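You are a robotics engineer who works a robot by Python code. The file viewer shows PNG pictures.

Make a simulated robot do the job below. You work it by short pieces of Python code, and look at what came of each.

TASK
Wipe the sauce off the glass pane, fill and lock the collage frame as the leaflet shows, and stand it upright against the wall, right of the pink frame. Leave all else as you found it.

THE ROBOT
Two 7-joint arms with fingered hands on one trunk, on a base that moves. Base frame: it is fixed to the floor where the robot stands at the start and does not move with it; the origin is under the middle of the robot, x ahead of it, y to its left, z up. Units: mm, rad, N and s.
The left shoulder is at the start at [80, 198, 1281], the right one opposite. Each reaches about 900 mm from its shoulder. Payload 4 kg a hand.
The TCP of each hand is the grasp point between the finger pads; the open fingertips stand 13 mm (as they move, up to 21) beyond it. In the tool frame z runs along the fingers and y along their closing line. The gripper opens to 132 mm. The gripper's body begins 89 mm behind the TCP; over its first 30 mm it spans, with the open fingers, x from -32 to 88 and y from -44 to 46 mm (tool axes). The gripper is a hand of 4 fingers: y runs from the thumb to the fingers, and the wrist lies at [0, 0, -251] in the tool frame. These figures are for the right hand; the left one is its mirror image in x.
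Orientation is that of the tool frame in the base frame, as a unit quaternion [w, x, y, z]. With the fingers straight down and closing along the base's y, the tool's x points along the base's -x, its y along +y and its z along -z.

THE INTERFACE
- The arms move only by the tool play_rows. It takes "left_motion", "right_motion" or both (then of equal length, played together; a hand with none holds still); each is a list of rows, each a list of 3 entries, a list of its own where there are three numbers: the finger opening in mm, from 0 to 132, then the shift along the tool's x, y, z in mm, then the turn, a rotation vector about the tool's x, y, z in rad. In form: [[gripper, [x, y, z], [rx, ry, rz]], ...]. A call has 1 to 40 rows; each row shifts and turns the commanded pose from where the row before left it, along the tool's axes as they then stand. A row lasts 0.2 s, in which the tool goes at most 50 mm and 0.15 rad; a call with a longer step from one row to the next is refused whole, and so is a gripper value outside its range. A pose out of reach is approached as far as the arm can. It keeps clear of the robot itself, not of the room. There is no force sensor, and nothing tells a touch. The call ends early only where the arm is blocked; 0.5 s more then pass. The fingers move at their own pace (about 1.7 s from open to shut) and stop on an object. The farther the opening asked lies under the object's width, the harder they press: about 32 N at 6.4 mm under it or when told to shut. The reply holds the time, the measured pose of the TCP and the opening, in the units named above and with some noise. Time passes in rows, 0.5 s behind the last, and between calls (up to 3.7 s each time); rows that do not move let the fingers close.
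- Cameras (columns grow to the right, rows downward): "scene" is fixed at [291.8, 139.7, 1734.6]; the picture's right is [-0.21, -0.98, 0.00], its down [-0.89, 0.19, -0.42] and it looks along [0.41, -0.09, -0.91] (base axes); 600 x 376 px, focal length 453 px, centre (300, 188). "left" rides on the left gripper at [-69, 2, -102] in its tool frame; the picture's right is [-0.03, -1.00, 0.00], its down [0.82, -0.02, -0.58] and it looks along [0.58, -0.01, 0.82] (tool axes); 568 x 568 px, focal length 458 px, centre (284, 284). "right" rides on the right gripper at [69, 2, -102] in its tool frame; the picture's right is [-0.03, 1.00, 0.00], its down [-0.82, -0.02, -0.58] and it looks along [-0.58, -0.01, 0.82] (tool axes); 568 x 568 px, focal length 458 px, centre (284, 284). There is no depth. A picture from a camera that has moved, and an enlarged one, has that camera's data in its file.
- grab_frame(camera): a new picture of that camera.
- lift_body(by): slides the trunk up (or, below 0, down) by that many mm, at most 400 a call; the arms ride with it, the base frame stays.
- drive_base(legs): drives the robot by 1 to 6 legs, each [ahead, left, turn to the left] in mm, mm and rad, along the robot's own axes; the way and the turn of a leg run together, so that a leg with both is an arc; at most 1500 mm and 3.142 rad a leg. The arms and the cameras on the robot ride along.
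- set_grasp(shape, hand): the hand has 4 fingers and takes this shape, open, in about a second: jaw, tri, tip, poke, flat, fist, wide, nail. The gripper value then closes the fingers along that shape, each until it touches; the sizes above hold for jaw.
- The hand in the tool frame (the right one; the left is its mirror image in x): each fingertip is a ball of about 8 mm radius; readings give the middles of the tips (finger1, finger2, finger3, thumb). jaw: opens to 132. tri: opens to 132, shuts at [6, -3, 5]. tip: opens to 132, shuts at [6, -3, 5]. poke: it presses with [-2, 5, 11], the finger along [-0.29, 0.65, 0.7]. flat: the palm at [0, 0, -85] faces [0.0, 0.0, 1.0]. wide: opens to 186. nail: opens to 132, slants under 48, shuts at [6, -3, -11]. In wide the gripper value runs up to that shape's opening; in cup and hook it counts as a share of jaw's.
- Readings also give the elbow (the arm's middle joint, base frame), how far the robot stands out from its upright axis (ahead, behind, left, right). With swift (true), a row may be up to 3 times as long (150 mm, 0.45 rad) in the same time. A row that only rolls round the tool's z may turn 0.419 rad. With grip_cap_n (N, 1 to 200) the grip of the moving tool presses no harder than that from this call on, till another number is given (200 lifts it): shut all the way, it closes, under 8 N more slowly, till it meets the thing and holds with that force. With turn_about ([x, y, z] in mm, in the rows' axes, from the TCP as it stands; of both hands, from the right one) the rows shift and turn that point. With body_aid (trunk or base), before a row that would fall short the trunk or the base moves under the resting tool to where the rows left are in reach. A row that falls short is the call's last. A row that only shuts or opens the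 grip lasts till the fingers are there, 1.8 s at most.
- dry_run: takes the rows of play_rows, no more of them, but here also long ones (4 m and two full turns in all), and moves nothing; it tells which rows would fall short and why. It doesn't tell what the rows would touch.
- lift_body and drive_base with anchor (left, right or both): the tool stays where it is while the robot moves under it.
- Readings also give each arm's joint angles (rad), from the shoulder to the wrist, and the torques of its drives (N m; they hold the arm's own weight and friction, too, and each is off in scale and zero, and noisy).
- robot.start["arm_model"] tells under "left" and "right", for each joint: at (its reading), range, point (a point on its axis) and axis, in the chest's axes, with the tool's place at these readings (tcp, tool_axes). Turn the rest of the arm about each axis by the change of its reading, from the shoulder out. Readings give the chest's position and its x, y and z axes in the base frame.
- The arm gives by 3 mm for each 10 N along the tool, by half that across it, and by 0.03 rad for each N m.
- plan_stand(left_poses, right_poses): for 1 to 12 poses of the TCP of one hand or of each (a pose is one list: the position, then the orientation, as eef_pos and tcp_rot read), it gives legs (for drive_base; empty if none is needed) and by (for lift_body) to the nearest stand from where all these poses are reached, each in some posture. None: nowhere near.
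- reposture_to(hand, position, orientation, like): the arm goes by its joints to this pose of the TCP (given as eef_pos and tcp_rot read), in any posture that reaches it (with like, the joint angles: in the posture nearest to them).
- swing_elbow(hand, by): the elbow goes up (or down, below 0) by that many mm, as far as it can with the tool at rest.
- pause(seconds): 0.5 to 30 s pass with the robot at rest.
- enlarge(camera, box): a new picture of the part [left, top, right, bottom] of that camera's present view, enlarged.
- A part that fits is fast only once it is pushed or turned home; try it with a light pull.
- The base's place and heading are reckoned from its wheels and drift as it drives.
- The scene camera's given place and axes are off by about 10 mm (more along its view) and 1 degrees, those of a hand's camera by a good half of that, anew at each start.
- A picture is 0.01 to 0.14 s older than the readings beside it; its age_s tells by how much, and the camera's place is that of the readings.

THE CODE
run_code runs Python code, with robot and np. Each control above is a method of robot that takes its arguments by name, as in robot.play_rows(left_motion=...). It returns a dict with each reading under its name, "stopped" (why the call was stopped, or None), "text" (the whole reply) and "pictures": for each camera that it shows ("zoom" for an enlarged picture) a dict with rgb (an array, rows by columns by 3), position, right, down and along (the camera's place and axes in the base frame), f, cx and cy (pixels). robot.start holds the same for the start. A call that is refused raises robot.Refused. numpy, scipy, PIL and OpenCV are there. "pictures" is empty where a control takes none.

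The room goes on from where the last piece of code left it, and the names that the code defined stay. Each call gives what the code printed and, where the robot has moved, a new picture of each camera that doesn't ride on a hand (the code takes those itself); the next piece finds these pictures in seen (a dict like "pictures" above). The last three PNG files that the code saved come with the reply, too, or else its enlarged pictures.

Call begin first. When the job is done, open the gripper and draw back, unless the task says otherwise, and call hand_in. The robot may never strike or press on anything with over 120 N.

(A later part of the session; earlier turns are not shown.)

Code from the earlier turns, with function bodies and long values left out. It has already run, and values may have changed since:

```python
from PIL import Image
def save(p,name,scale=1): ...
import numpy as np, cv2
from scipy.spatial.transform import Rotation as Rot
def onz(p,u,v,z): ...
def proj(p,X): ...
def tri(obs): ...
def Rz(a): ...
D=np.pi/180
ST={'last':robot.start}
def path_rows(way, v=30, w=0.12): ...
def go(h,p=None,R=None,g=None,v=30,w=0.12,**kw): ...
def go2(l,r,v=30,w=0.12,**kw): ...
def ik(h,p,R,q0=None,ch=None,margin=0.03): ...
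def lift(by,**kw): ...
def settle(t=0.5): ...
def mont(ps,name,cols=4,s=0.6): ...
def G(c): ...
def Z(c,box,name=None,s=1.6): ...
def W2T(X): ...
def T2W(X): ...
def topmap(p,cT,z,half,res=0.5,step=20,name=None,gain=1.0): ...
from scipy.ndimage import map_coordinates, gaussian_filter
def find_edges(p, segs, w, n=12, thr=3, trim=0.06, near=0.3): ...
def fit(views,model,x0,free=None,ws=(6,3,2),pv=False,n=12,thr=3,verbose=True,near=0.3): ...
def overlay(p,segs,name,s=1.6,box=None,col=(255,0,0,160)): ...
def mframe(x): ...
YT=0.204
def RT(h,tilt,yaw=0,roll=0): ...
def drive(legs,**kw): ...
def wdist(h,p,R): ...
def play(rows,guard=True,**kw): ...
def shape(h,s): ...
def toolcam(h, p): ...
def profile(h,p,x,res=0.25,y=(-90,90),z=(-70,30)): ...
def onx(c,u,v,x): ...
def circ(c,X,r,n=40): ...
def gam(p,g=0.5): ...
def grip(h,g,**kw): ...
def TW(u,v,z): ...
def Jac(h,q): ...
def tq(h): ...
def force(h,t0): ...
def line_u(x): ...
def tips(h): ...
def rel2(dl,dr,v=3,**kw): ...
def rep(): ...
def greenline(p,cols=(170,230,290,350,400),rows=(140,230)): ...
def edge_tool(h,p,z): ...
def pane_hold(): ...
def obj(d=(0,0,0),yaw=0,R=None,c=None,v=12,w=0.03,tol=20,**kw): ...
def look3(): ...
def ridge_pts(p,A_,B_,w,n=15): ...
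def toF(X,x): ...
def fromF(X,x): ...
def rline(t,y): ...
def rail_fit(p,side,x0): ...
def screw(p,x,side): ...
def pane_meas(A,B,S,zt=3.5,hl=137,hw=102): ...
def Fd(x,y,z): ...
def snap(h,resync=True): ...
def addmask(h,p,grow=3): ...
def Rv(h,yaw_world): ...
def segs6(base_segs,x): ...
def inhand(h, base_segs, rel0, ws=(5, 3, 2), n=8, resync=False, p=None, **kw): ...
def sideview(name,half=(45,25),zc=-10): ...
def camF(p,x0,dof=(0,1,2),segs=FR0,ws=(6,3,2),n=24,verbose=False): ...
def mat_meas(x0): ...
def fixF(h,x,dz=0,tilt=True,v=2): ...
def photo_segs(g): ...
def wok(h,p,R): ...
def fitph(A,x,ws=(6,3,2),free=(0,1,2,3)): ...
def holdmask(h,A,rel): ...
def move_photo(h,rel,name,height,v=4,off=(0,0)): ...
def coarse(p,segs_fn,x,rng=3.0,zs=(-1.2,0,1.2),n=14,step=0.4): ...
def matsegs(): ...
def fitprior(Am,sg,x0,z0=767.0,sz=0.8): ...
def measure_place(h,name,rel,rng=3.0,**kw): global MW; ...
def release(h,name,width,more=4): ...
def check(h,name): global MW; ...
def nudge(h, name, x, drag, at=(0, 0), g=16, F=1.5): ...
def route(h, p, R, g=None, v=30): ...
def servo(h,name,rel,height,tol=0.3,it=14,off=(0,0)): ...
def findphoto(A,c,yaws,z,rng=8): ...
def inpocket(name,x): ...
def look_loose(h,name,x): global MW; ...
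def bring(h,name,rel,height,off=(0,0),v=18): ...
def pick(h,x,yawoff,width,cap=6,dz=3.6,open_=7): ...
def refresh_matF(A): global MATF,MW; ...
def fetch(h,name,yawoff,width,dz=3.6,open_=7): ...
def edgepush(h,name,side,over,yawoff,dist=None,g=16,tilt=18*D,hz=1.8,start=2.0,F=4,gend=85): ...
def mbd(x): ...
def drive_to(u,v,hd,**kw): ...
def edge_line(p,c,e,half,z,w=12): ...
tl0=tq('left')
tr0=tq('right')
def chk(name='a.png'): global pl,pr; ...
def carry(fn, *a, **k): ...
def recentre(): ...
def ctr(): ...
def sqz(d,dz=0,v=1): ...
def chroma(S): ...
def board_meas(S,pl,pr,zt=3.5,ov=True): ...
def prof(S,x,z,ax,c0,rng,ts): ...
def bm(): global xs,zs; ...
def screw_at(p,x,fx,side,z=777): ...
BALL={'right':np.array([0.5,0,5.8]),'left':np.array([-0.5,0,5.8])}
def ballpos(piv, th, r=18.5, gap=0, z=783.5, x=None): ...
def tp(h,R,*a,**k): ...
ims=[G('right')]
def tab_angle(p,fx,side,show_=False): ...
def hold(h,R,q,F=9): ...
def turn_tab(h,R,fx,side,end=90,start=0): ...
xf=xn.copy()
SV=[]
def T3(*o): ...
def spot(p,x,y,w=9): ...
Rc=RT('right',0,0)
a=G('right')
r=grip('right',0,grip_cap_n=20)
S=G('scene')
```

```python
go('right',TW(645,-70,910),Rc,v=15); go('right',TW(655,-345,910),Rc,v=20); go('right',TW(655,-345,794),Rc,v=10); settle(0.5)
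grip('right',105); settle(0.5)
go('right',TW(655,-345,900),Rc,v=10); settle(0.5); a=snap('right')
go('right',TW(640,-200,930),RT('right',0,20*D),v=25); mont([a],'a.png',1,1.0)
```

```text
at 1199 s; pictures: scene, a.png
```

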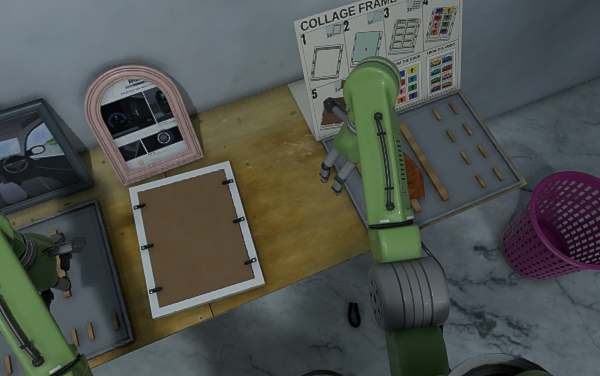

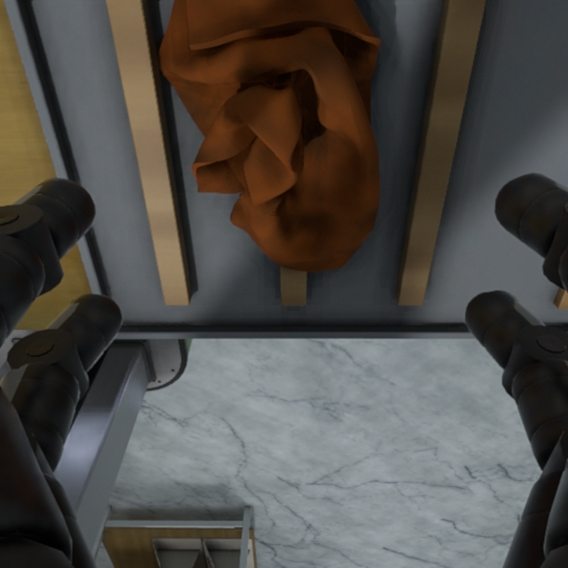

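```python
shape('right','poke')
BALL['left']=np.array([-0.5,0,5.8])
U=T2W(np.array([1.,0,0])); ZD=np.array([0,0,-1.])
def tiltto(d,a): 
    ax=np.cross(ZD,d); return Rot.from_rotvec(ax/np.linalg.norm(ax)*a).as_matrix()
def thumbR(h,line,alpha,beta):
    s=1 if h=='left' else -1; inward=Rz(YT+line)@np.array([0,-s,0.])
    return tiltto(U,alpha)@tiltto(inward,beta)@Rv(h,YT+line+np.pi)
def tpose(h,c,line,half,z,along=0,alpha=None,beta=8*D):
    s=1 if h=='left' else -1; b=np.array([c[0],c[1],z])+Rz(line)@np.array([along,s*half,0.])
    if alpha is None: alpha=np.clip((b[0]-640)*0.12,-8,30)*D
    R=thumbR(h,line,alpha,beta); return (T2W(b)-R@BALL[h],R,None)
go2((TW(660,330,900),Rv('left',YT-150*D),None),(TW(660,20,900),Rv('right',YT+110*D),None),v=20)
go2((None,thumbR('left',0,0,8*D),None),(None,thumbR('right',0,0,8*D),None))
drive_to(112,32,0)
for h in('left','right'):
    for line,half in((0,128),(-45,128),(45,163),(0,163),(-45,163),(45,128)):
        p,R,_=tpose(h,(668,40),line*D,half,762); q,e=ik(h,p,R); print(h,line,half,round(e,1),np.round(wdist(h,p,R)),q.round(2))
```

```text
base T [115.63  19.89] heading rel -0.17188733853924554
left 0 128 0.0 [460. 507.] [-0.03 -0.04  1.02  0.76  0.84 -2.07 -0.82]
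left -45 128 0.0 [531. 573.] [-0.12  0.37  0.66  0.64  0.66 -1.84 -1.67]
left 45 163 0.0 [372. 428.] [-0.1  -0.52  1.34  0.93  0.9  -2.23  0.14]
left 0 163 0.0 [461. 507.] [ 0.04 -0.04  1.04  0.74  0.85 -2.07 -0.89]
left -45 163 0.0 [541. 582.] [-0.07  0.43  0.62  0.6   0.62 -1.73 -1.77]
left 45 128 0.0 [398. 451.] [-0.16 -0.4   1.32  0.81  0.87 -2.18  0.16]
right 0 128 0.0 [463. 510.] [-0.11  0.01  0.92  0.85  0.85 -2.1  -0.72]
right -45 128 0.0 [405. 457.] [-0.25 -0.33  1.22  0.88  0.89 -2.22  0.28]
right 45 163 0.0 [544. 586.] [-0.14  0.47  0.55  0.65  0.61 -1.74 -1.7 ]
right 0 163 0.0 [460. 507.] [-0.04 -0.    0.92  0.87  0.87 -2.12 -0.78]
right -45 163 0.0 [377. 433.] [-0.2  -0.45  1.24  1.    0.93 -2.28  0.27]
right 45 128 0.0 [537. 578.] [-0.19  0.43  0.56  0.71  0.65 -1.85 -1.59]
at 1210 s; pictures: scene
```

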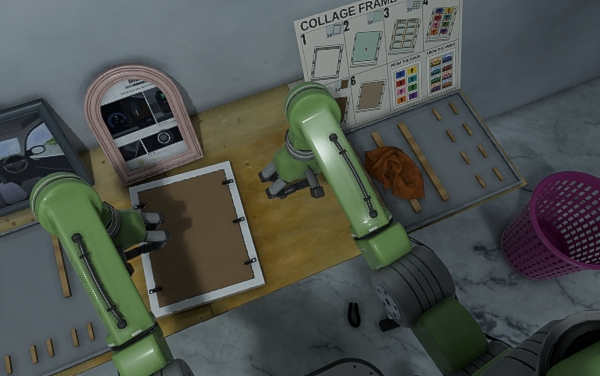

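```python
def fmeas(x0,box=None,name='z.png',ws=(12,6,3,2)):
    c=proj(G('scene'),np.r_[x0[:2],773]); box=box or [c[0]-95,c[1]-95,c[0]+95,c[1]+95]
    S=Z('scene',box); x=fit([S],lambda x:mframe(x),x0,free=[0,1,2],ws=ws,n=20); overlay(S,mframe(x)[:4],name,1.3)
    print('frame T',W2T(np.r_[x[:2],0])[:2].round(1),'yaw',round(x[2]-YT/D,2)); return x
xf=fmeas(xf)
def cT(x): return W2T(np.r_[x[:2],0])[:2]
ln=xf[2]*D-YT
go2(tpose('left',cT(xf),ln,136,850),tpose('right',cT(xf),ln,136,850),v=25)
go2(tpose('left',cT(xf),ln,136,805),tpose('right',cT(xf),ln,136,805),v=15); settle()
pl=snap('left'); pr=snap('right'); print(screw_at(pl,xf,0,1),screw_at(pr,xf,0,-1)); mont([pl,pr],'a.png',2,1.0)
```

```text
fit n 154 med|r| 0.14 inl 0.96
frame T [692.6 152.7] yaw -5.38
[  2.65 110.55] [   0.85 -114.15]
at 1214 s; pictures: scene, z.png, a.png
```

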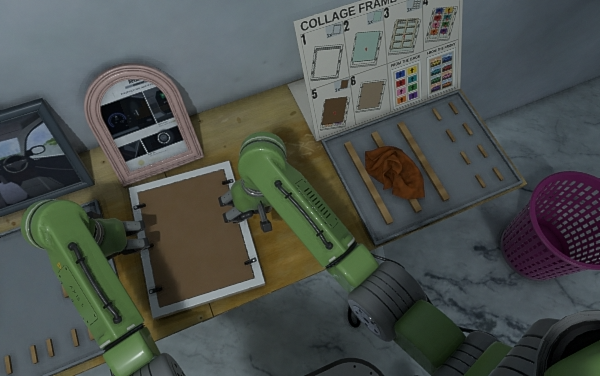

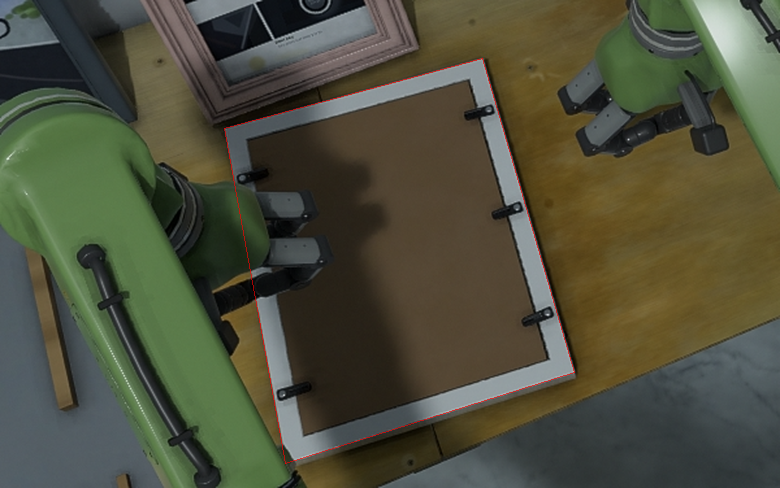

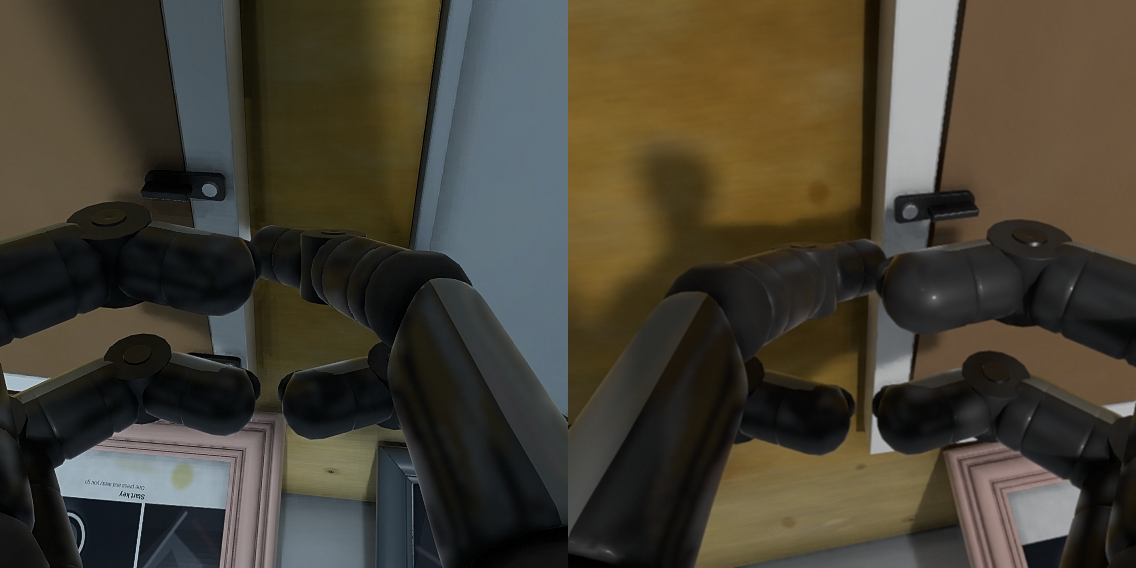

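```python
OFF=np.array([1.7,-1.8])
def both(c,line,half,z,**k): return {h:tpose(h,c,line,half,z,**k) for h in('left','right')}
def gob(ws,v=10,w=0.06,**k): return play(path_rows(ws,v,w),**k)
def rep2():
    print('F',force('left',tl0),force('right',tr0),'balls',tips('left')[3].round(1),tips('right')[3].round(1),'thumb',ST['last']['left_fingertips'][3],ST['last']['right_fingertips'][3])
c0=cT(xf)+OFF
gob([both(c0,ln,134,763)],v=8,grip_cap_n=200); settle(); tl0=tq('left'); tr0=tq('right'); rep2()
for hf in(128,125,122):
    gob([both(c0,ln,hf,763)],v=1.5,tol=15); settle(0.5); rep2()
mont([G('left'),G('right')],'a.png',2,1.0)
```

```text
F [0. 0. 0.] [0. 0. 0.] balls [706.4 284.6 764.6] [682.4  16.8 765.2] thumb [-0.4, -0.2, 4.8] [-0.6, 0.1, 5.1]
F [-0.71 -0.44  0.88] [-0.92 -0.18  0.53] balls [705.8 277.4 763.2] [682.6  22.2 765. ] thumb [-0.4, -0.2, 4.8] [-0.6, 0.1, 5.1]
F [0.06 1.68 0.65] [-2.26 -1.67  1.58] balls [706.  275.6 763.1] [680.9  24.2 764.8] thumb [0.8, -0.2, 6.0] [1.0, -1.0, 5.2]
F [-2.1   5.78  3.41] [ 0.16 -4.45  0.29] balls [704.4 274.7 763.2] [680.9  25.2 765.1] thumb [-0.4, -0.6, 6.2] [0.6, -1.1, 6.1]
at 1220 s; pictures: scene, a.png
```

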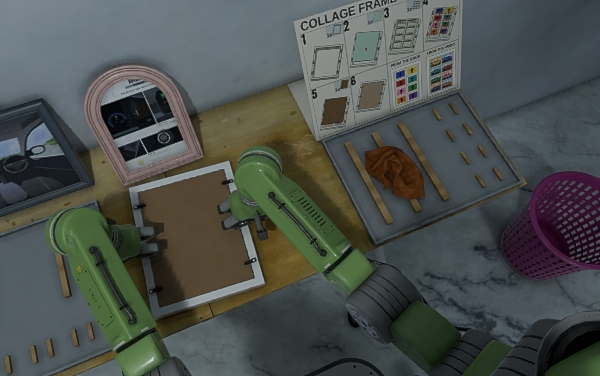

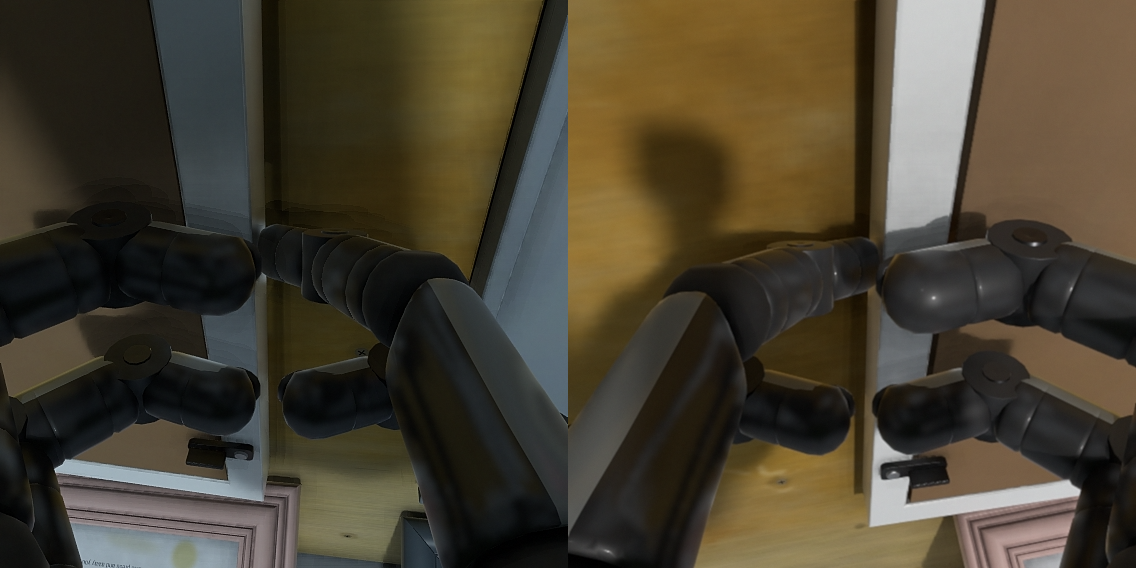

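```python
for hf in(119,116,113,110):
    gob([both(c0,ln,hf,762.5)],v=1.5,tol=20); settle(0.5); rep2()
mont([G('left'),G('right')],'a.png',2,1.0)
```

```text
F [ 0.37 11.91  1.54] [ -1.76 -11.19   1.99] balls [705.  275.  763.2] [682.1  25.6 764.9] thumb [-0.6, -2.6, 5.7] [-0.1, -1.8, 6.0]
F [ 1.05 18.29  2.08] [ -2.06 -17.82   3.52] balls [706.  273.8 762.9] [682.2  25.4 765.3] thumb [0.4, -2.5, 6.9] [-0.2, -2.8, 5.5]
F [ 3.27 23.7   0.78] [ -2.99 -25.34   4.83] balls [705.4 274.6 764.6] [681.5  26.4 763.9] thumb [-0.1, -3.0, 4.9] [0.2, -2.9, 6.0]
F [ 4.34 28.29  0.51] [ -6.5  -32.36   7.47] balls [703.7 275.3 762.8] [683.9  27.1 765.3] thumb [0.2, -3.9, 6.9] [-0.3, -1.9, 6.2]
at 1226 s; pictures: scene, a.png
```

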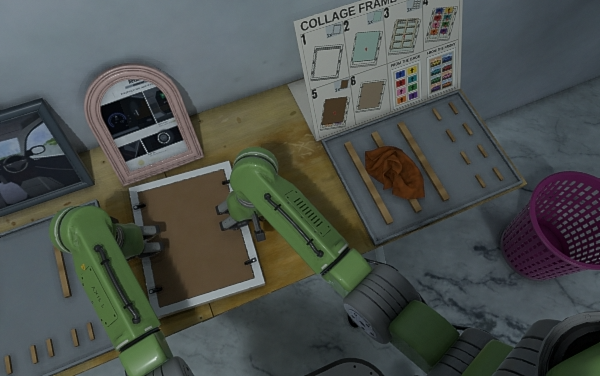

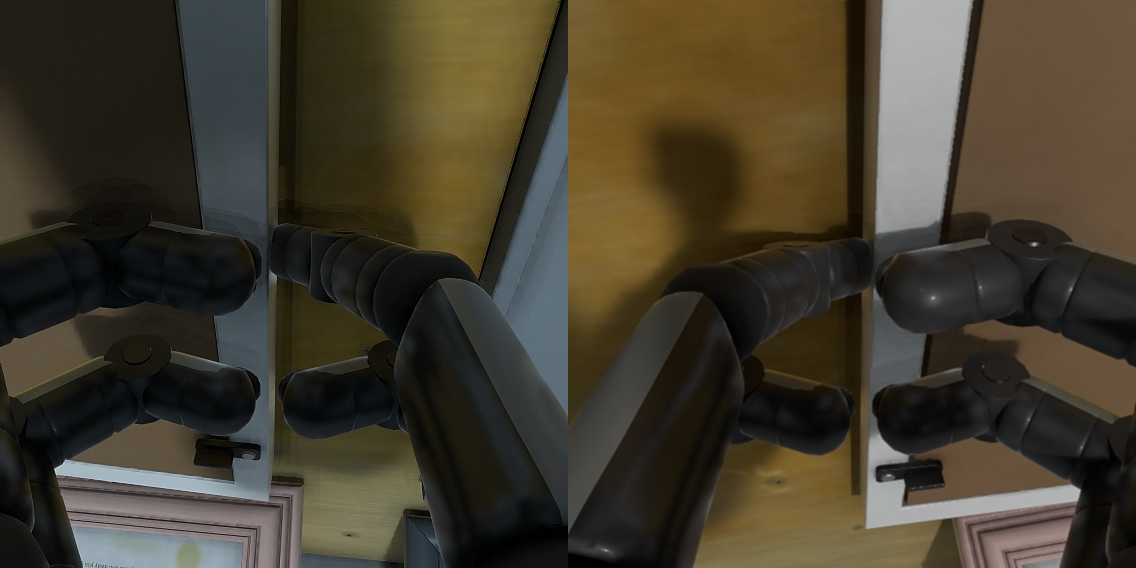

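```python
def stroke(c0,l0,c1,l1,half,z=762.5,v=7,w=2*D,**k):
    c0,c1=np.array(c0,float),np.array(c1,float); n=int(max(1,np.ceil(np.linalg.norm(c1-c0)/v),np.ceil(abs(l1-l0)/w)))
    return gob([both(c0+(c1-c0)*i/n,l0+(l1-l0)*i/n,half,z,**k) for i in range(1,n+1)],v=50,w=0.15,tol=22)
gob([both(c0,ln,117,762.5)],v=2,tol=22)
CR=np.array([668.,40.])
stroke(c0,ln,CR,ln,117); settle(0.5); rep2()
stroke(CR,ln,CR,-45*D,117); settle(0.5); rep2()
x0=xf.copy(); x0[:2]=TW(*(CR-OFF),0)[:2]; x0[2]=YT/D-45; xf=fmeas(x0)
```

```text
F [ 6.33 22.36 -1.21] [  1.24 -20.91   2.65] balls [680.1 165.3 763.4] [656.6 -83.2 764.4] thumb [0.4, -2.3, 6.2] [0.0, -0.9, 6.6]
F [ 8.63 17.14  0.28] [ -1.9  -15.21  -0.2 ] balls [754.2 127.6 763.2] [580.9 -51.5 764.2] thumb [0.5, -0.8, 4.6] [-0.1, -0.4, 6.2]
fit n 111 med|r| 0.16 inl 0.72
frame T [667.6  41.1] yaw -43.65
at 1237 s; pictures: scene, z.png
```

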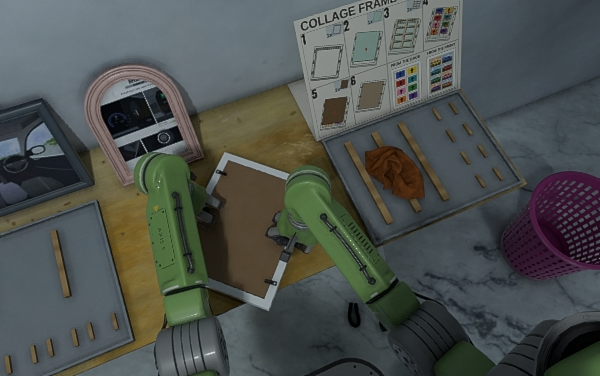

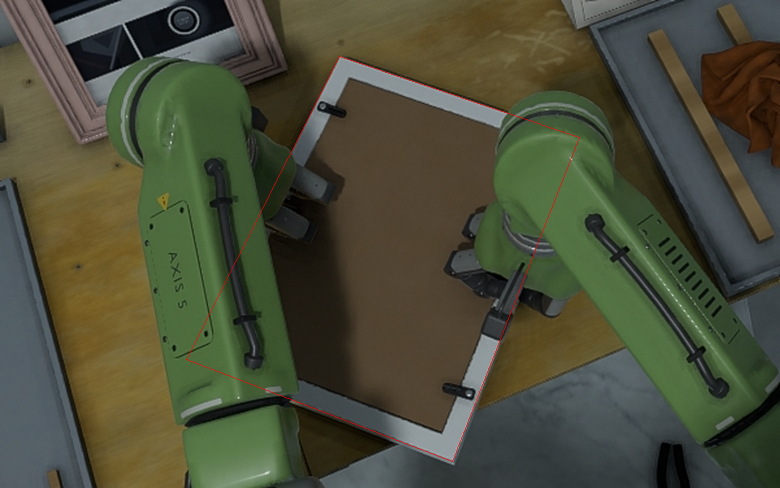

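```python
def regrip(c_old,l_old,half_old,x,l_new,half_new):
    gob([both(c_old,l_old,half_old+8,762.5)],v=2.5,tol=22); gob([both(c_old,l_old,half_old+10,815)],v=12)
    c=cT(x)+OFF; n=18
    gob([both(c_old+(c-c_old)*i/n,l_old+(l_new-l_old)*i/n,half_old+10+(half_new-half_old-2)*i/n,815) for i in range(1,n+1)],v=50,w=0.15); settle(0.5)
    x=fmeas(x,ws=(4,3,2)); return x
xf=regrip(CR,-45*D,128,xf,(xf[2]+90)*D-YT,163)
pl=snap('left'); pr=snap('right')
ims=[overlay(p,mframe(xf),None,1.0) for p in(pl,pr)]; Image.fromarray(np.hstack([np.asarray(i) for i in ims])).save('a.png')
```

```text
GUARD: wrist too near left [546.11 158.29 820.72] (np.float64(363.79529484680256), np.float64(394.85503345703626))
Traceback (most recent call last):
  File "code174", line 6, in <module>
    xf=regrip(CR,-45*D,128,xf,(xf[2]+90)*D-YT,163)
  File "code174", line 4, in regrip
    gob([both(c_old+(c-c_old)*i/n,l_old+(l_new-l_old)*i/n,half_old+10+(half_new-half_old-2)*i/n,815) for i in range(1,n+1)],v=50,w=0.15); settle(0.5)
    ~~~^^^^^^^^^^^^^^^^^^^^^^^^^^^^^^^^^^^^^^^^^^^^^^^^^^^^^^^^^^^^^^^^^^^^^^^^^^^^^^^^^^^^^^^^^^^^^^^^^^^^^^^^^^^^^^^^^^^^^^^^^^^^^^^^^
  File "code171", line 3, in gob
    def gob(ws,v=10,w=0.06,**k): return play(path_rows(ws,v,w),**k)
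                                        ~~~~^^^^^^^^^^^^^^^^^^^^^^^
  File "code36", line 13, in play
    if wok(h,p,R)<m0: print('GUARD: wrist too near',h,W2T(p),wdist(h,p,R)); raise Stop('guard')
                                                                            ^^^^^^^^^^^^^^^^^^^
Stop: guard
at 1240 s; pictures: scene
```

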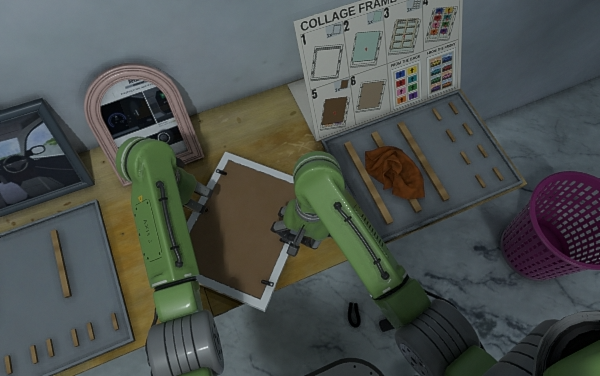

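```python
def tpose(h,c,line,half,z,along=0,alpha=None,beta=8*D):
    s=1 if h=='left' else -1; b=np.array([c[0],c[1],z])+Rz(line)@np.array([along,s*half,0.])
    if alpha is None: alpha=np.clip((b[0]-645)*0.13,-13,30)*D
    R=thumbR(h,line,alpha,beta); return (T2W(b)-R@BALL[h],R,None)
def swing(c_old,l_old,half_old,x,l_new,half_new,z=805):
    c=cT(x)+OFF; n=18
    gob([both(c_old+(c-c_old)*i/n,l_old+(l_new-l_old)*i/n,half_old+10+(half_new-half_old-2)*i/n,z) for i in range(0,n+1)],v=15,w=0.15); settle(0.5)
    return fmeas(x,ws=(4,3,2))
def handov():
    global pl,pr
    pl=snap('left',False); pr=snap('right',False); x=xf.copy(); x[:2]+=T2W(np.r_[OFF,0])[:2]
    ims=[overlay(p,mframe(x),None,1.0) for p in(pl,pr)]; Image.fromarray(np.hstack([np.asarray(i) for i in ims])).save('a.png')
xf=swing(CR,-45*D,128,xf,(xf[2]+90)*D-YT,163); handov()
```

```text
fit n 131 med|r| 0.14 inl 0.9
frame T [668.8  44.3] yaw -45.15
at 1246 s; pictures: scene, z.png, a.png
```

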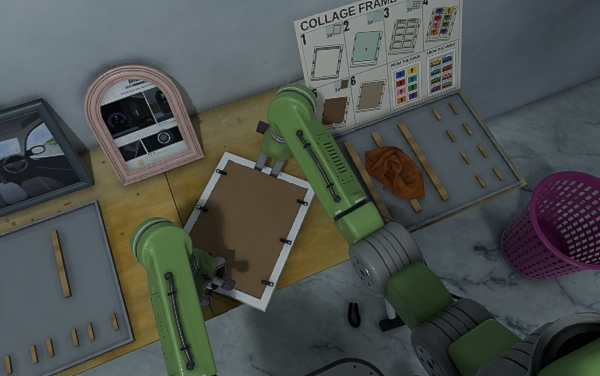

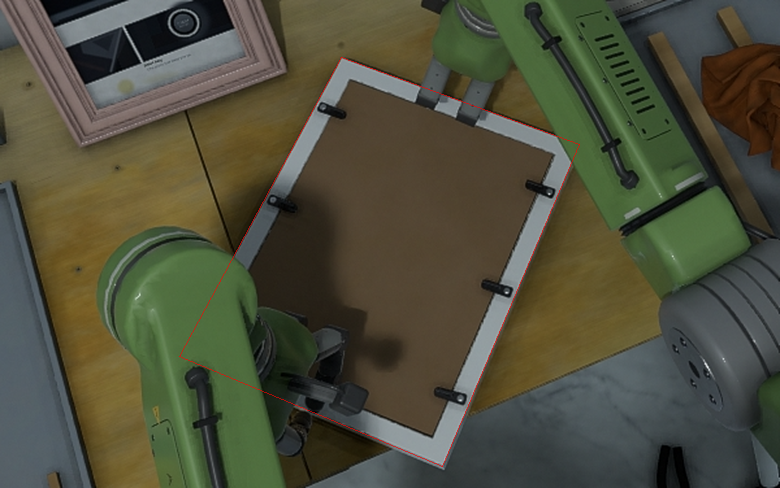

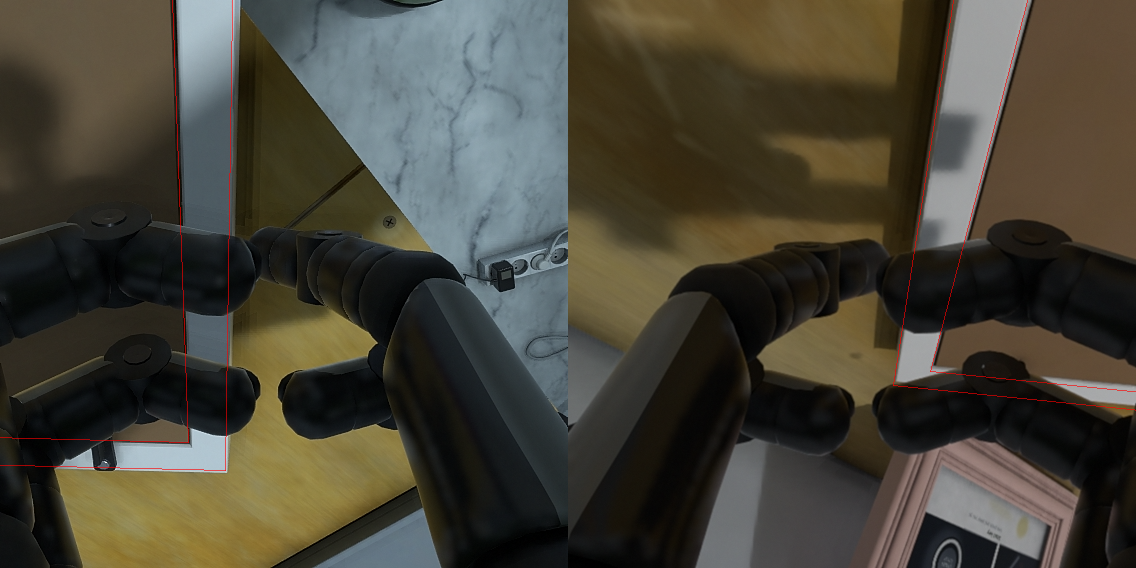

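```python
c0=cT(xf)+OFF; ln=(xf[2]+90)*D-YT
gob([both(c0,ln,169,762.5)],v=8); settle(0.5); tl0=tq('left'); tr0=tq('right')
gob([both(c0,ln,152,762.5)],v=2,tol=22); settle(0.5); rep2()
stroke(c0,ln,CR,0,152); settle(0.5); rep2()
stroke(CR,0,CR,-45*D,152); settle(0.5); rep2()
x0=xf.copy(); x0[:2]=TW(*(CR-OFF),0)[:2]; x0[2]=YT/D-134; xf=fmeas(x0)
```

```text
F [-9.26  7.7   3.22] [ 5.4  -6.31  0.37] balls [557.8 156.6 760.4] [782.  -73.2 764.9] thumb [1.0, -6.2, 7.3] [-0.2, -5.1, 7.3]
F [-9.95 20.38 -1.02] [ 12.02 -20.46  -3.07] balls [667.9 198.4 761.1] [ 667.4 -121.1  763.7] thumb [0.3, 0.2, 4.9] [-0.6, -0.4, 5.9]
F [-0.73 14.53 -0.74] [ 11.53 -11.19  -7.07] balls [782.3 152.9 761.3] [556.8 -73.2 764.1] thumb [0.0, -1.8, 6.3] [-0.1, 1.7, 5.7]
fit n 116 med|r| 0.15 inl 0.85
frame T [668.8  42.6] yaw -134.11
at 1261 s; pictures: scene, z.png
```

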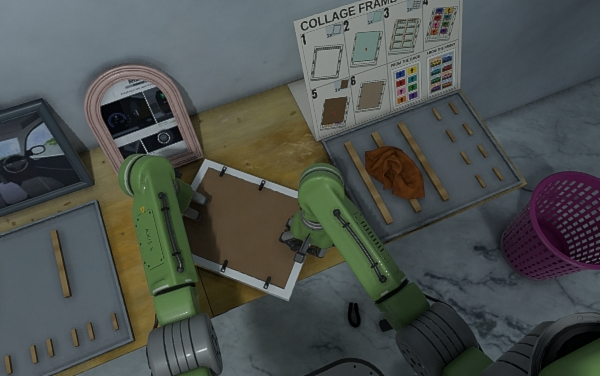

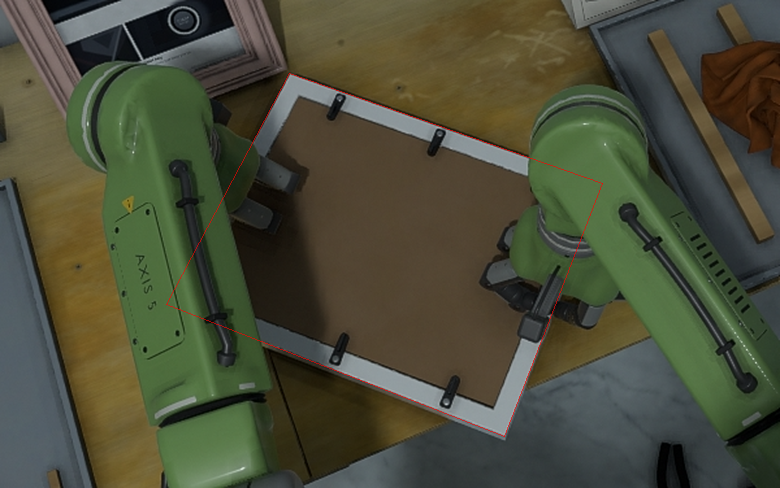

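```python
gob([both(CR,-45*D,170,762.5)],v=2.5,tol=22); gob([both(CR,-45*D,172,805)],v=12)
xf=fmeas(xf,ws=(4,3,2)); c=cT(xf)+OFF; ln=(xf[2]+180)*D-YT; n=18
gob([both(CR+(c-CR)*i/n,-45*D+(ln+45*D)*i/n,172+(136-172)*i/n,805,along=50*i/n,beta=(8+6*i/n)*D) for i in range(1,n+1)],v=15,w=0.15); settle(0.5)
xf=fmeas(xf,ws=(4,3,2)); handov()
```

```text
fit n 125 med|r| 0.16 inl 0.93
frame T [670.2  44.8] yaw -134.89
fit n 136 med|r| 0.14 inl 0.96
frame T [670.2  44.8] yaw -134.94
at 1273 s; pictures: scene, z.png, a.png
```

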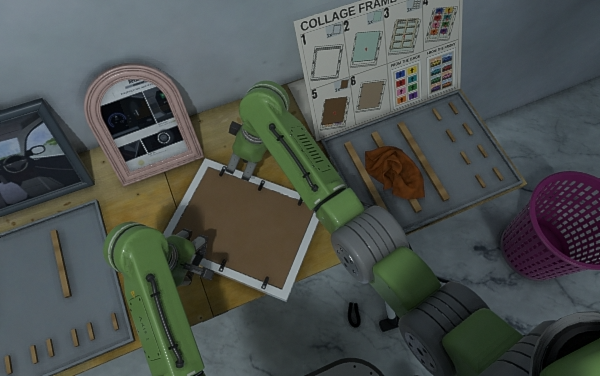

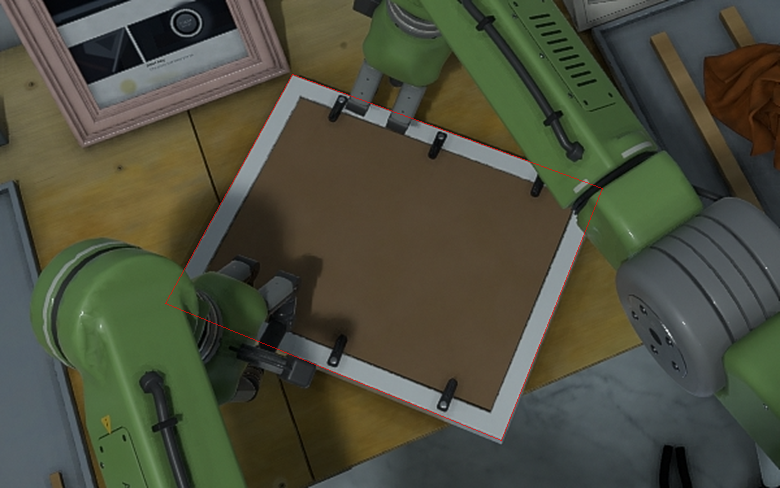

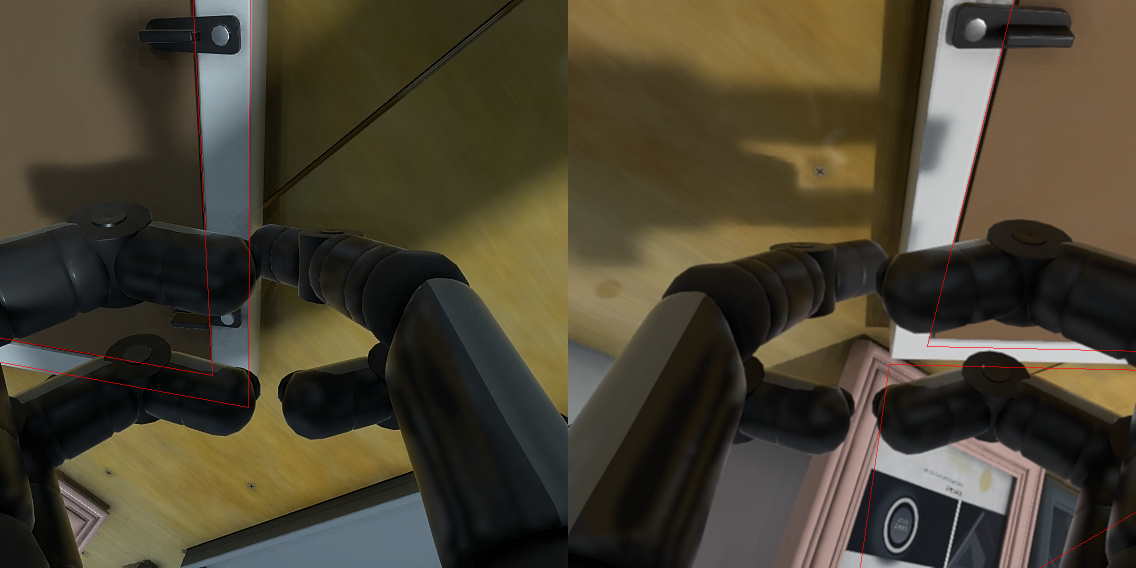

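```python
c0=cT(xf)+OFF; ln=(xf[2]+180)*D-YT; K=dict(along=50,beta=14*D)
gob([both(c0,ln,134,762.5,**K)],v=8); settle(0.5); tl0=tq('left'); tr0=tq('right')
gob([both(c0,ln,117,762.5,**K)],v=2,tol=22); settle(0.5); rep2()
C2=np.array([660.,30.])
stroke(c0,ln,C2,ln-3*D,117,v=3,**K)
stroke(C2,ln-3*D,(675,10),-1.5*D,117,**K); settle(0.5); rep2()
x0=xf.copy(); x0[:2]=TW(*(np.array([675,10])-OFF),0)[:2]; x0[2]=YT/D-1; xf=fmeas(x0)
```

```text
F [-9.68 10.08  4.15] [ 7.11 -8.63  1.47] balls [620.9 166.6 759.6] [795.9 -10.8 763.8] thumb [0.3, -3.1, 6.3] [-0.4, -4.1, 7.3]
F [-11.23  22.27   1.71] [ 14.15 -19.74  -8.61] balls [726.9 132.7 759.1] [ 721.1 -118.9  764.4] thumb [-0.4, 0.3, 5.8] [-0.2, -0.7, 5.6]
fit n 141 med|r| 0.1 inl 0.99
frame T [672.4  11.2] yaw -1.23
at 1285 s; pictures: scene, z.png
```

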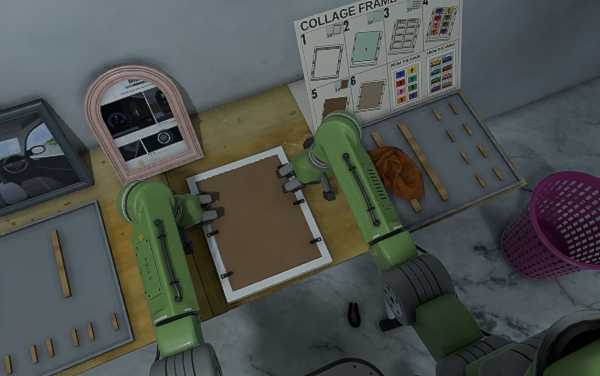

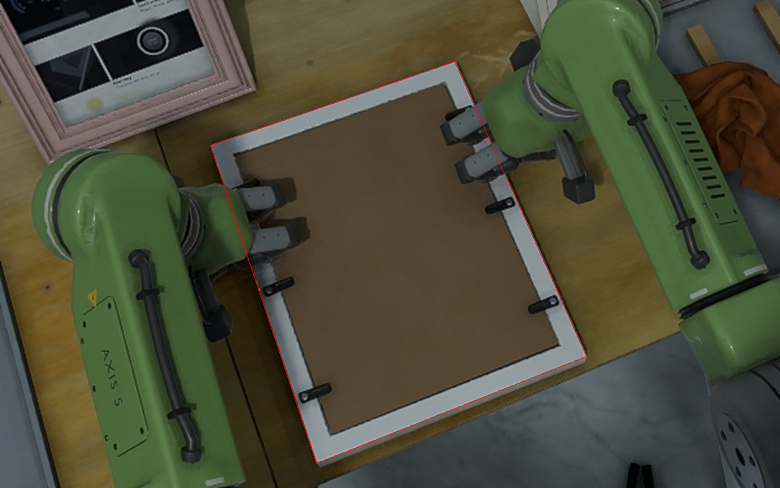

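```python
C3=np.array([695.,-66.])
stroke((675,10),-1.5*D,C3,-1.3*D,117,**K); settle(0.5); rep2()
gob([both(C3,-1.3*D,134,762.5,**K)],v=2.5,tol=22); gob([both(C3,-1.3*D,135,805,**K)],v=12)
x0=xf.copy(); x0[:2]=TW(*(C3-OFF),0)[:2]; xf=fmeas(x0)
K=dict(along=-50,beta=12*D); c0=cT(xf)+OFF; ln=xf[2]*D-YT
gob([both(c0,ln,135,805,**K)],v=15); settle(0.5); xf=fmeas(xf); handov()
print(screw_at(pl,xf,0,1),screw_at(pr,xf,0,-1),screw_at(pl,xf,-100,1),screw_at(pr,xf,-100,-1))
```

```text
F [-10.24  23.16   2.85] [  9.65 -20.28  -5.76] balls [749.4  56.2 759.4] [ 740.1 -194.2  763.8] thumb [0.0, -0.1, 6.0] [0.2, -0.3, 5.9]
fit n 149 med|r| 0.1 inl 1.0
frame T [691.2 -65.4] yaw -1.06
fit n 145 med|r| 0.1 inl 0.99
frame T [691.2 -65.3] yaw -1.06
[  1.45 109.95] [   3.95 -113.65] [-98.25 109.75] [-100.65 -113.75]
at 1295 s; pictures: scene, z.png, a.png
```

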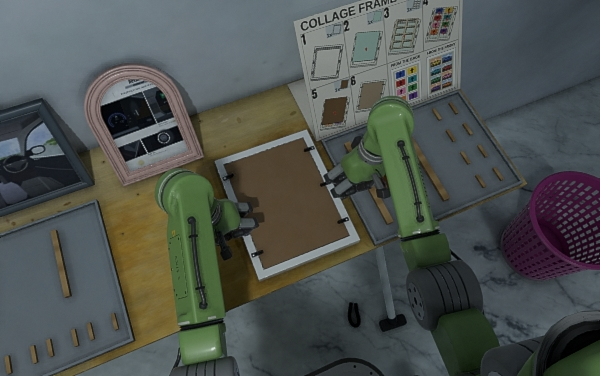

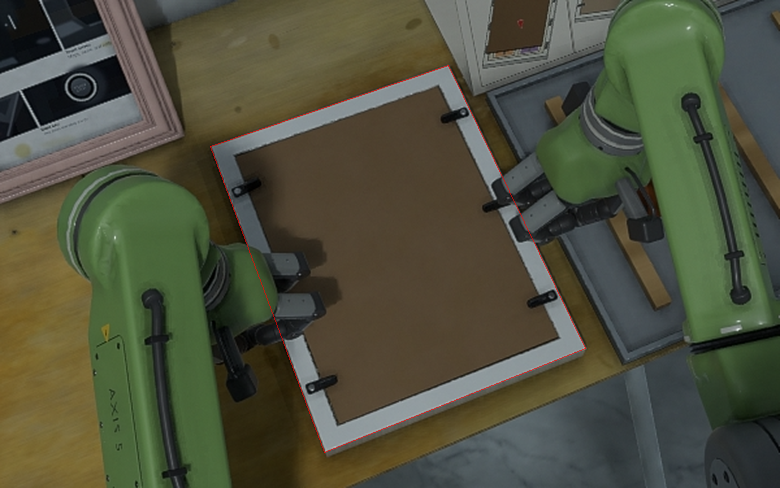

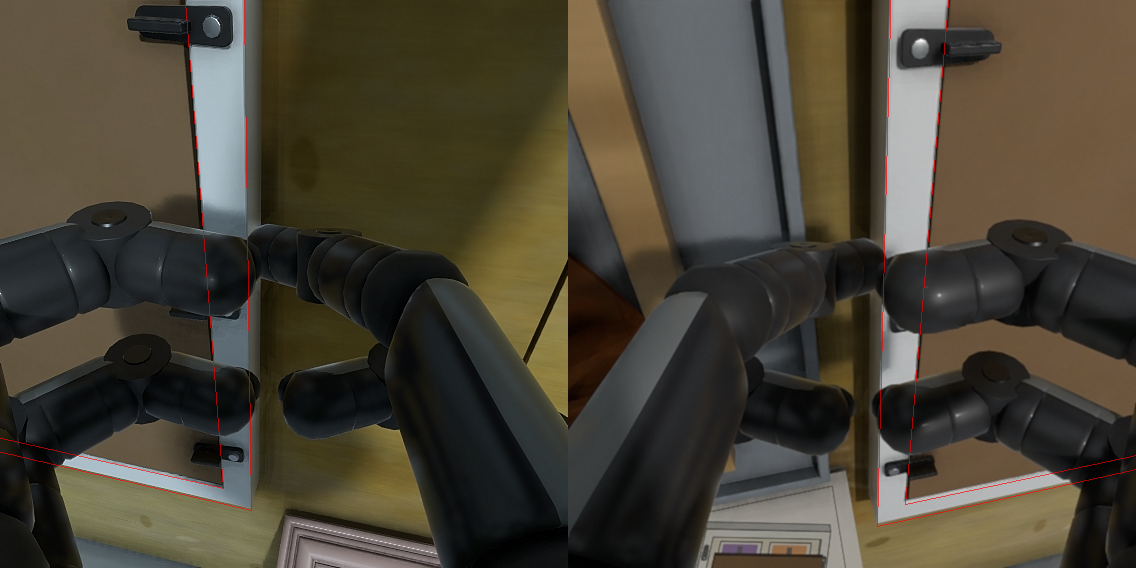

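```python
S=Z('scene',[170,60,350,200]); 
I=topmap(S,(900,-70),750,(130,200),0.5,20,'b.png',1.3)
sg=[(TW(1010,30,750),TW(1010,-180,750),0)]
E=find_edges(S,sg,14,30,3,near=0.1); P=np.array([W2T(onz(S,*e[2],750)) for e in E]); print('wall',rline(P[:,1]+70,P[:,0]))
for p in(pl,pr):
    P=[]
print([W2T(onz(pr,x,y,750))[:2].round(1) for x,y in((843-568,473),)],[W2T(onz(pl,x,y,750))[:2].round(1) for x,y in((287,511),)])
```

```text
wall (np.float64(1011.6844398473829), np.float64(-0.07179856726496632), np.float64(0.10058900834900442))
[array([ 820.4, -205.5])] [array([886.3,  66.9])]
at 1295 s; pictures: b.png
```

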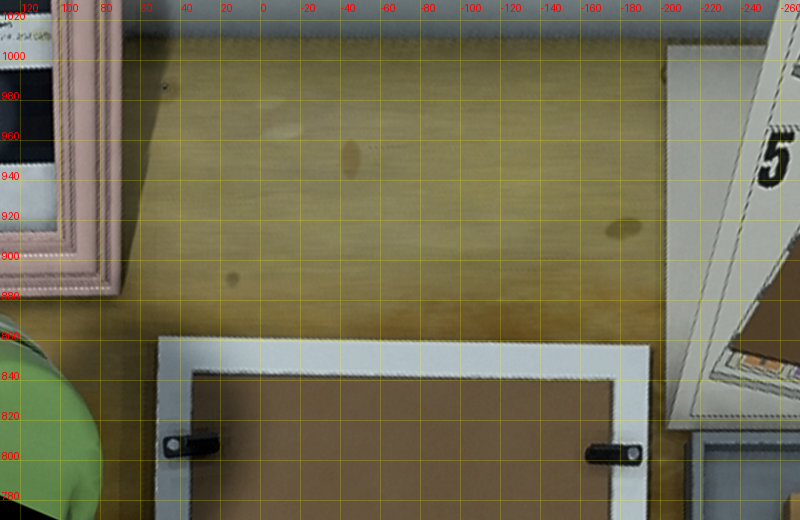

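```python
K=dict(along=-50,beta=8*D); c0=cT(xf)+OFF; ln=xf[2]*D-YT
gob([both(c0,ln,131.5,790,**K)],v=8); settle(0.5); tl0=tq('left'); tr0=tq('right')
gob([both(c0,ln,131.5,763.5,**K)],v=6); settle(0.5); rep2()
gob([both(c0,ln,117,763.5,**K)],v=2,tol=22); settle(0.5); rep2()
C4=np.array([720.,-66.7])+OFF; stroke(c0,ln,C4,0,117,z=763.5,v=4,w=0.3*D,**K); settle(0.5); rep2()
x0=xf.copy(); x0[:2]=TW(*(C4-OFF),0)[:2]; x0[2]=YT/D; xf=fmeas(x0)
d=np.array([760.2,-66.7])-cT(xf); dl=-(xf[2]*D-YT); print(d,dl/D)
assert abs(d[1])<4 and abs(dl)<1.5*D
C5=C4+d; L5_=dl; stroke(C4,0,C5,L5_,117,z=763.5,v=4,w=0.3*D,**K); settle(0.5); rep2()
x0=xf.copy(); x0[:2]=TW(760,-66.7,0)[:2]; x0[2]=YT/D; xf=fmeas(x0)
```

```text
F [-1.44  0.16  0.85] [-2.3  -0.05  2.13] balls [646.   65.3 762.1] [ 640.2 -199.4  763.7] thumb [-1.1, 0.8, 5.5] [0.3, 0.4, 6.9]
F [ 0.76 11.16  2.72] [ -3.17 -11.52   4.93] balls [646.4  59.  761.4] [ 639.8 -192.7  764.6] thumb [-0.1, -4.3, 7.1] [-0.3, -3.8, 6.9]
F [-3.65 17.96  2.62] [ -4.97 -17.71   2.  ] balls [673.7  56.  759.5] [ 671.  -195.1  764.2] thumb [0.4, -1.8, 6.4] [0.0, -1.2, 6.1]
fit n 135 med|r| 0.17 inl 0.99
frame T [719.2 -66.6] yaw -0.01
[40.95 -0.09] 0.00872128008067981
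F [-6.35 19.69  2.54] [ -7.39 -18.39   1.66] balls [714.1  54.3 761.9] [ 710.9 -193.2  765.9] thumb [0.2, 0.2, 5.1] [0.0, 0.2, 4.5]
fit n 135 med|r| 0.13 inl 0.97
frame T [759.5 -67.1] yaw 0.14
at 1306 s; pictures: scene, z.png
```

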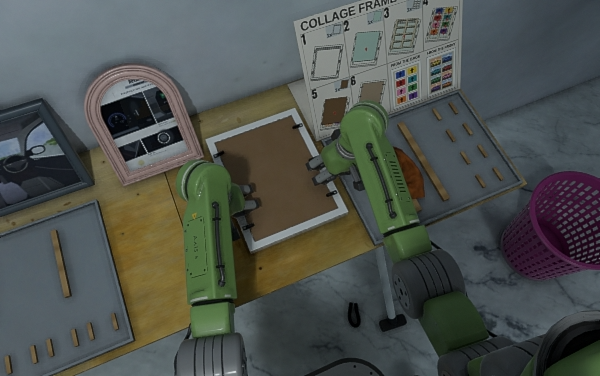

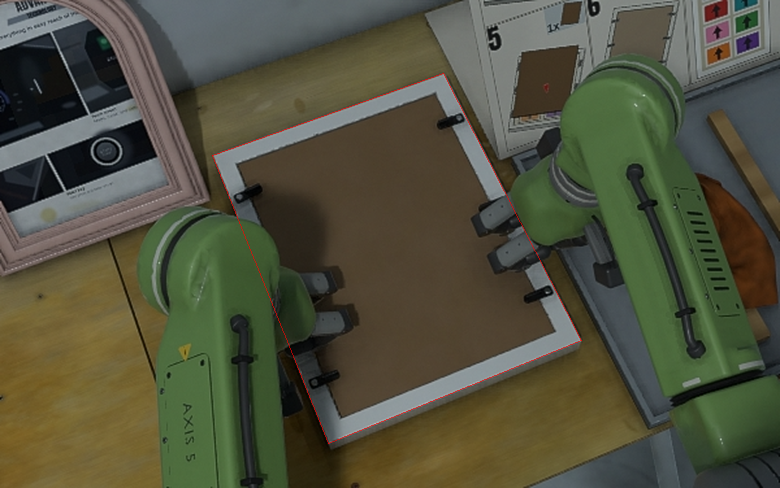

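```python
gob([both(C5,L5_,131.5,764,**K)],v=2,tol=22); gob([both(C5,L5_,133,810,**K)],v=10); settle(0.5)
xf=fmeas(xf); drive([[35,0,0]]); lift(40)
def arc(phi,s=289.,t=12.):
    u1=cT(xf)[0]+154.8+OFF[0]
    if phi<=90: f=phi*D; return np.array([u1-s*np.cos(f)+t*np.sin(f),750+s*np.sin(f)+t*np.cos(f)])
    f=(phi-90)*D; return np.array([u1+23.4+s*np.sin(f)+(t-23.4)*np.cos(f),750+s*np.cos(f)-(t-23.4)*np.sin(f)])
def alp(phi): return np.interp(phi,[0,25,60,90,104],[-4,0,22,47,55])*D
DL={'left':np.zeros(3),'right':np.zeros(3)}
def apose(phi,half,ds=0.,dz=0.,du=0.):
    b=arc(phi,289+ds); w={}
    for h in('left','right'):
        p,R,_=tpose(h,(b[0]+du,cT(xf)[1]+OFF[1]),0,half,b[1]+dz,alpha=alp(phi),beta=8*D); w[h]=(p+T2W(DL[h]),R,None)
    return w
for h in('left','right'):
    q=None
    for phi in(0,15,30,45,60,75,90,103.5):
        p,R,_=apose(phi,115)[h]; q,e=ik(h,p,R,q); print(h,phi,W2T(p).round(),round(e,1),np.round(wdist(h,p,R)),q.round(2))
```

```text
fit n 138 med|r| 0.15 inl 0.98
frame T [757.7 -66. ] yaw -0.3
base T [146.7   23.47] heading rel 0.11459155902616475
left 0 [626.  48. 768.] 0.0 [438. 503.] [-0.32 -0.18  1.19  0.61  0.82 -2.   -0.58]
left 15 [639.  48. 842.] 0.0 [440. 472.] [-0.31 -0.21  1.36  0.62  0.91 -2.19 -0.46]
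left 30 [670.  48. 911.] 0.0 [450. 462.] [-0.31 -0.13  1.46  0.58  0.95 -2.28 -0.4 ]
left 45 [718.  48. 969.] 0.0 [457. 460.] [-0.3  -0.02  1.44  0.62  0.87 -2.24 -0.45]
left 60 [ 778.   48. 1012.] 0.0 [478. 478.] [-0.29  0.16  1.31  0.64  0.75 -2.11 -0.58]
left 75 [ 848.   48. 1037.] 0.0 [499. 499.] [-0.28  0.29  1.14  0.69  0.55 -1.82 -0.77]
left 90 [ 922.   48. 1043.] 0.0 [531. 533.] [-0.26  0.43  0.92  0.68  0.35 -1.43 -0.97]
left 103.5 [ 990.   48. 1037.] 0.0 [576. 581.] [-0.24  0.66  0.66  0.57  0.22 -1.08 -1.1 ]
right 0 [ 626. -184.  768.] 0.0 [419. 486.] [ 0.1  -0.22  1.06  0.87  0.93 -2.23 -0.85]
right 15 [ 639. -184.  842.] 0.0 [421. 454.] [ 0.1  -0.26  1.25  0.86  1.08 -2.43 -0.69]
right 30 [ 670. -184.  911.] 0.0 [431. 444.] [ 0.1  -0.19  1.38  0.8   1.16 -2.53 -0.61]
right 45 [ 718. -184.  969.] 0.0 [438. 441.] [ 0.1  -0.07  1.36  0.84  1.13 -2.46 -0.65]
right 60 [ 778. -184. 1012.] 0.0 [460. 460.] [ 0.09  0.12  1.22  0.86  1.02 -2.3  -0.77]
right 75 [ 848. -184. 1037.] 0.0 [482. 482.] [ 0.09  0.26  1.04  0.9   0.84 -1.97 -0.99]
right 90 [ 922. -184. 1043.] 0.0 [515. 517.] [ 0.08  0.4   0.83  0.89  0.67 -1.56 -1.22]
right 103.5 [ 990. -184. 1037.] 0.0 [561. 567.] [ 0.08  0.6   0.6   0.76  0.57 -1.21 -1.41]
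at 1314 s; pictures: scene, z.png
```

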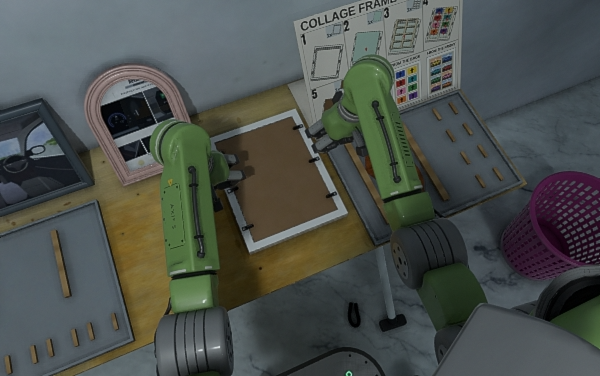

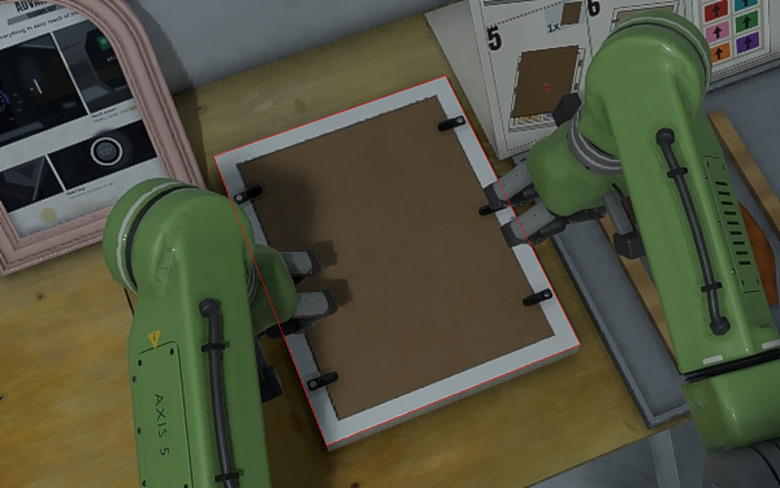

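```python
gob([apose(0,131.5,dz=38)],v=15); settle()
pl=snap('left'); pr=snap('right'); a,b=screw_at(pl,xf,-100,1),screw_at(pr,xf,-100,-1); print(a,b)
handov()
```

```text
[-96.05 115.45] [ -97.05 -114.75]
at 1317 s; pictures: scene, a.png
```

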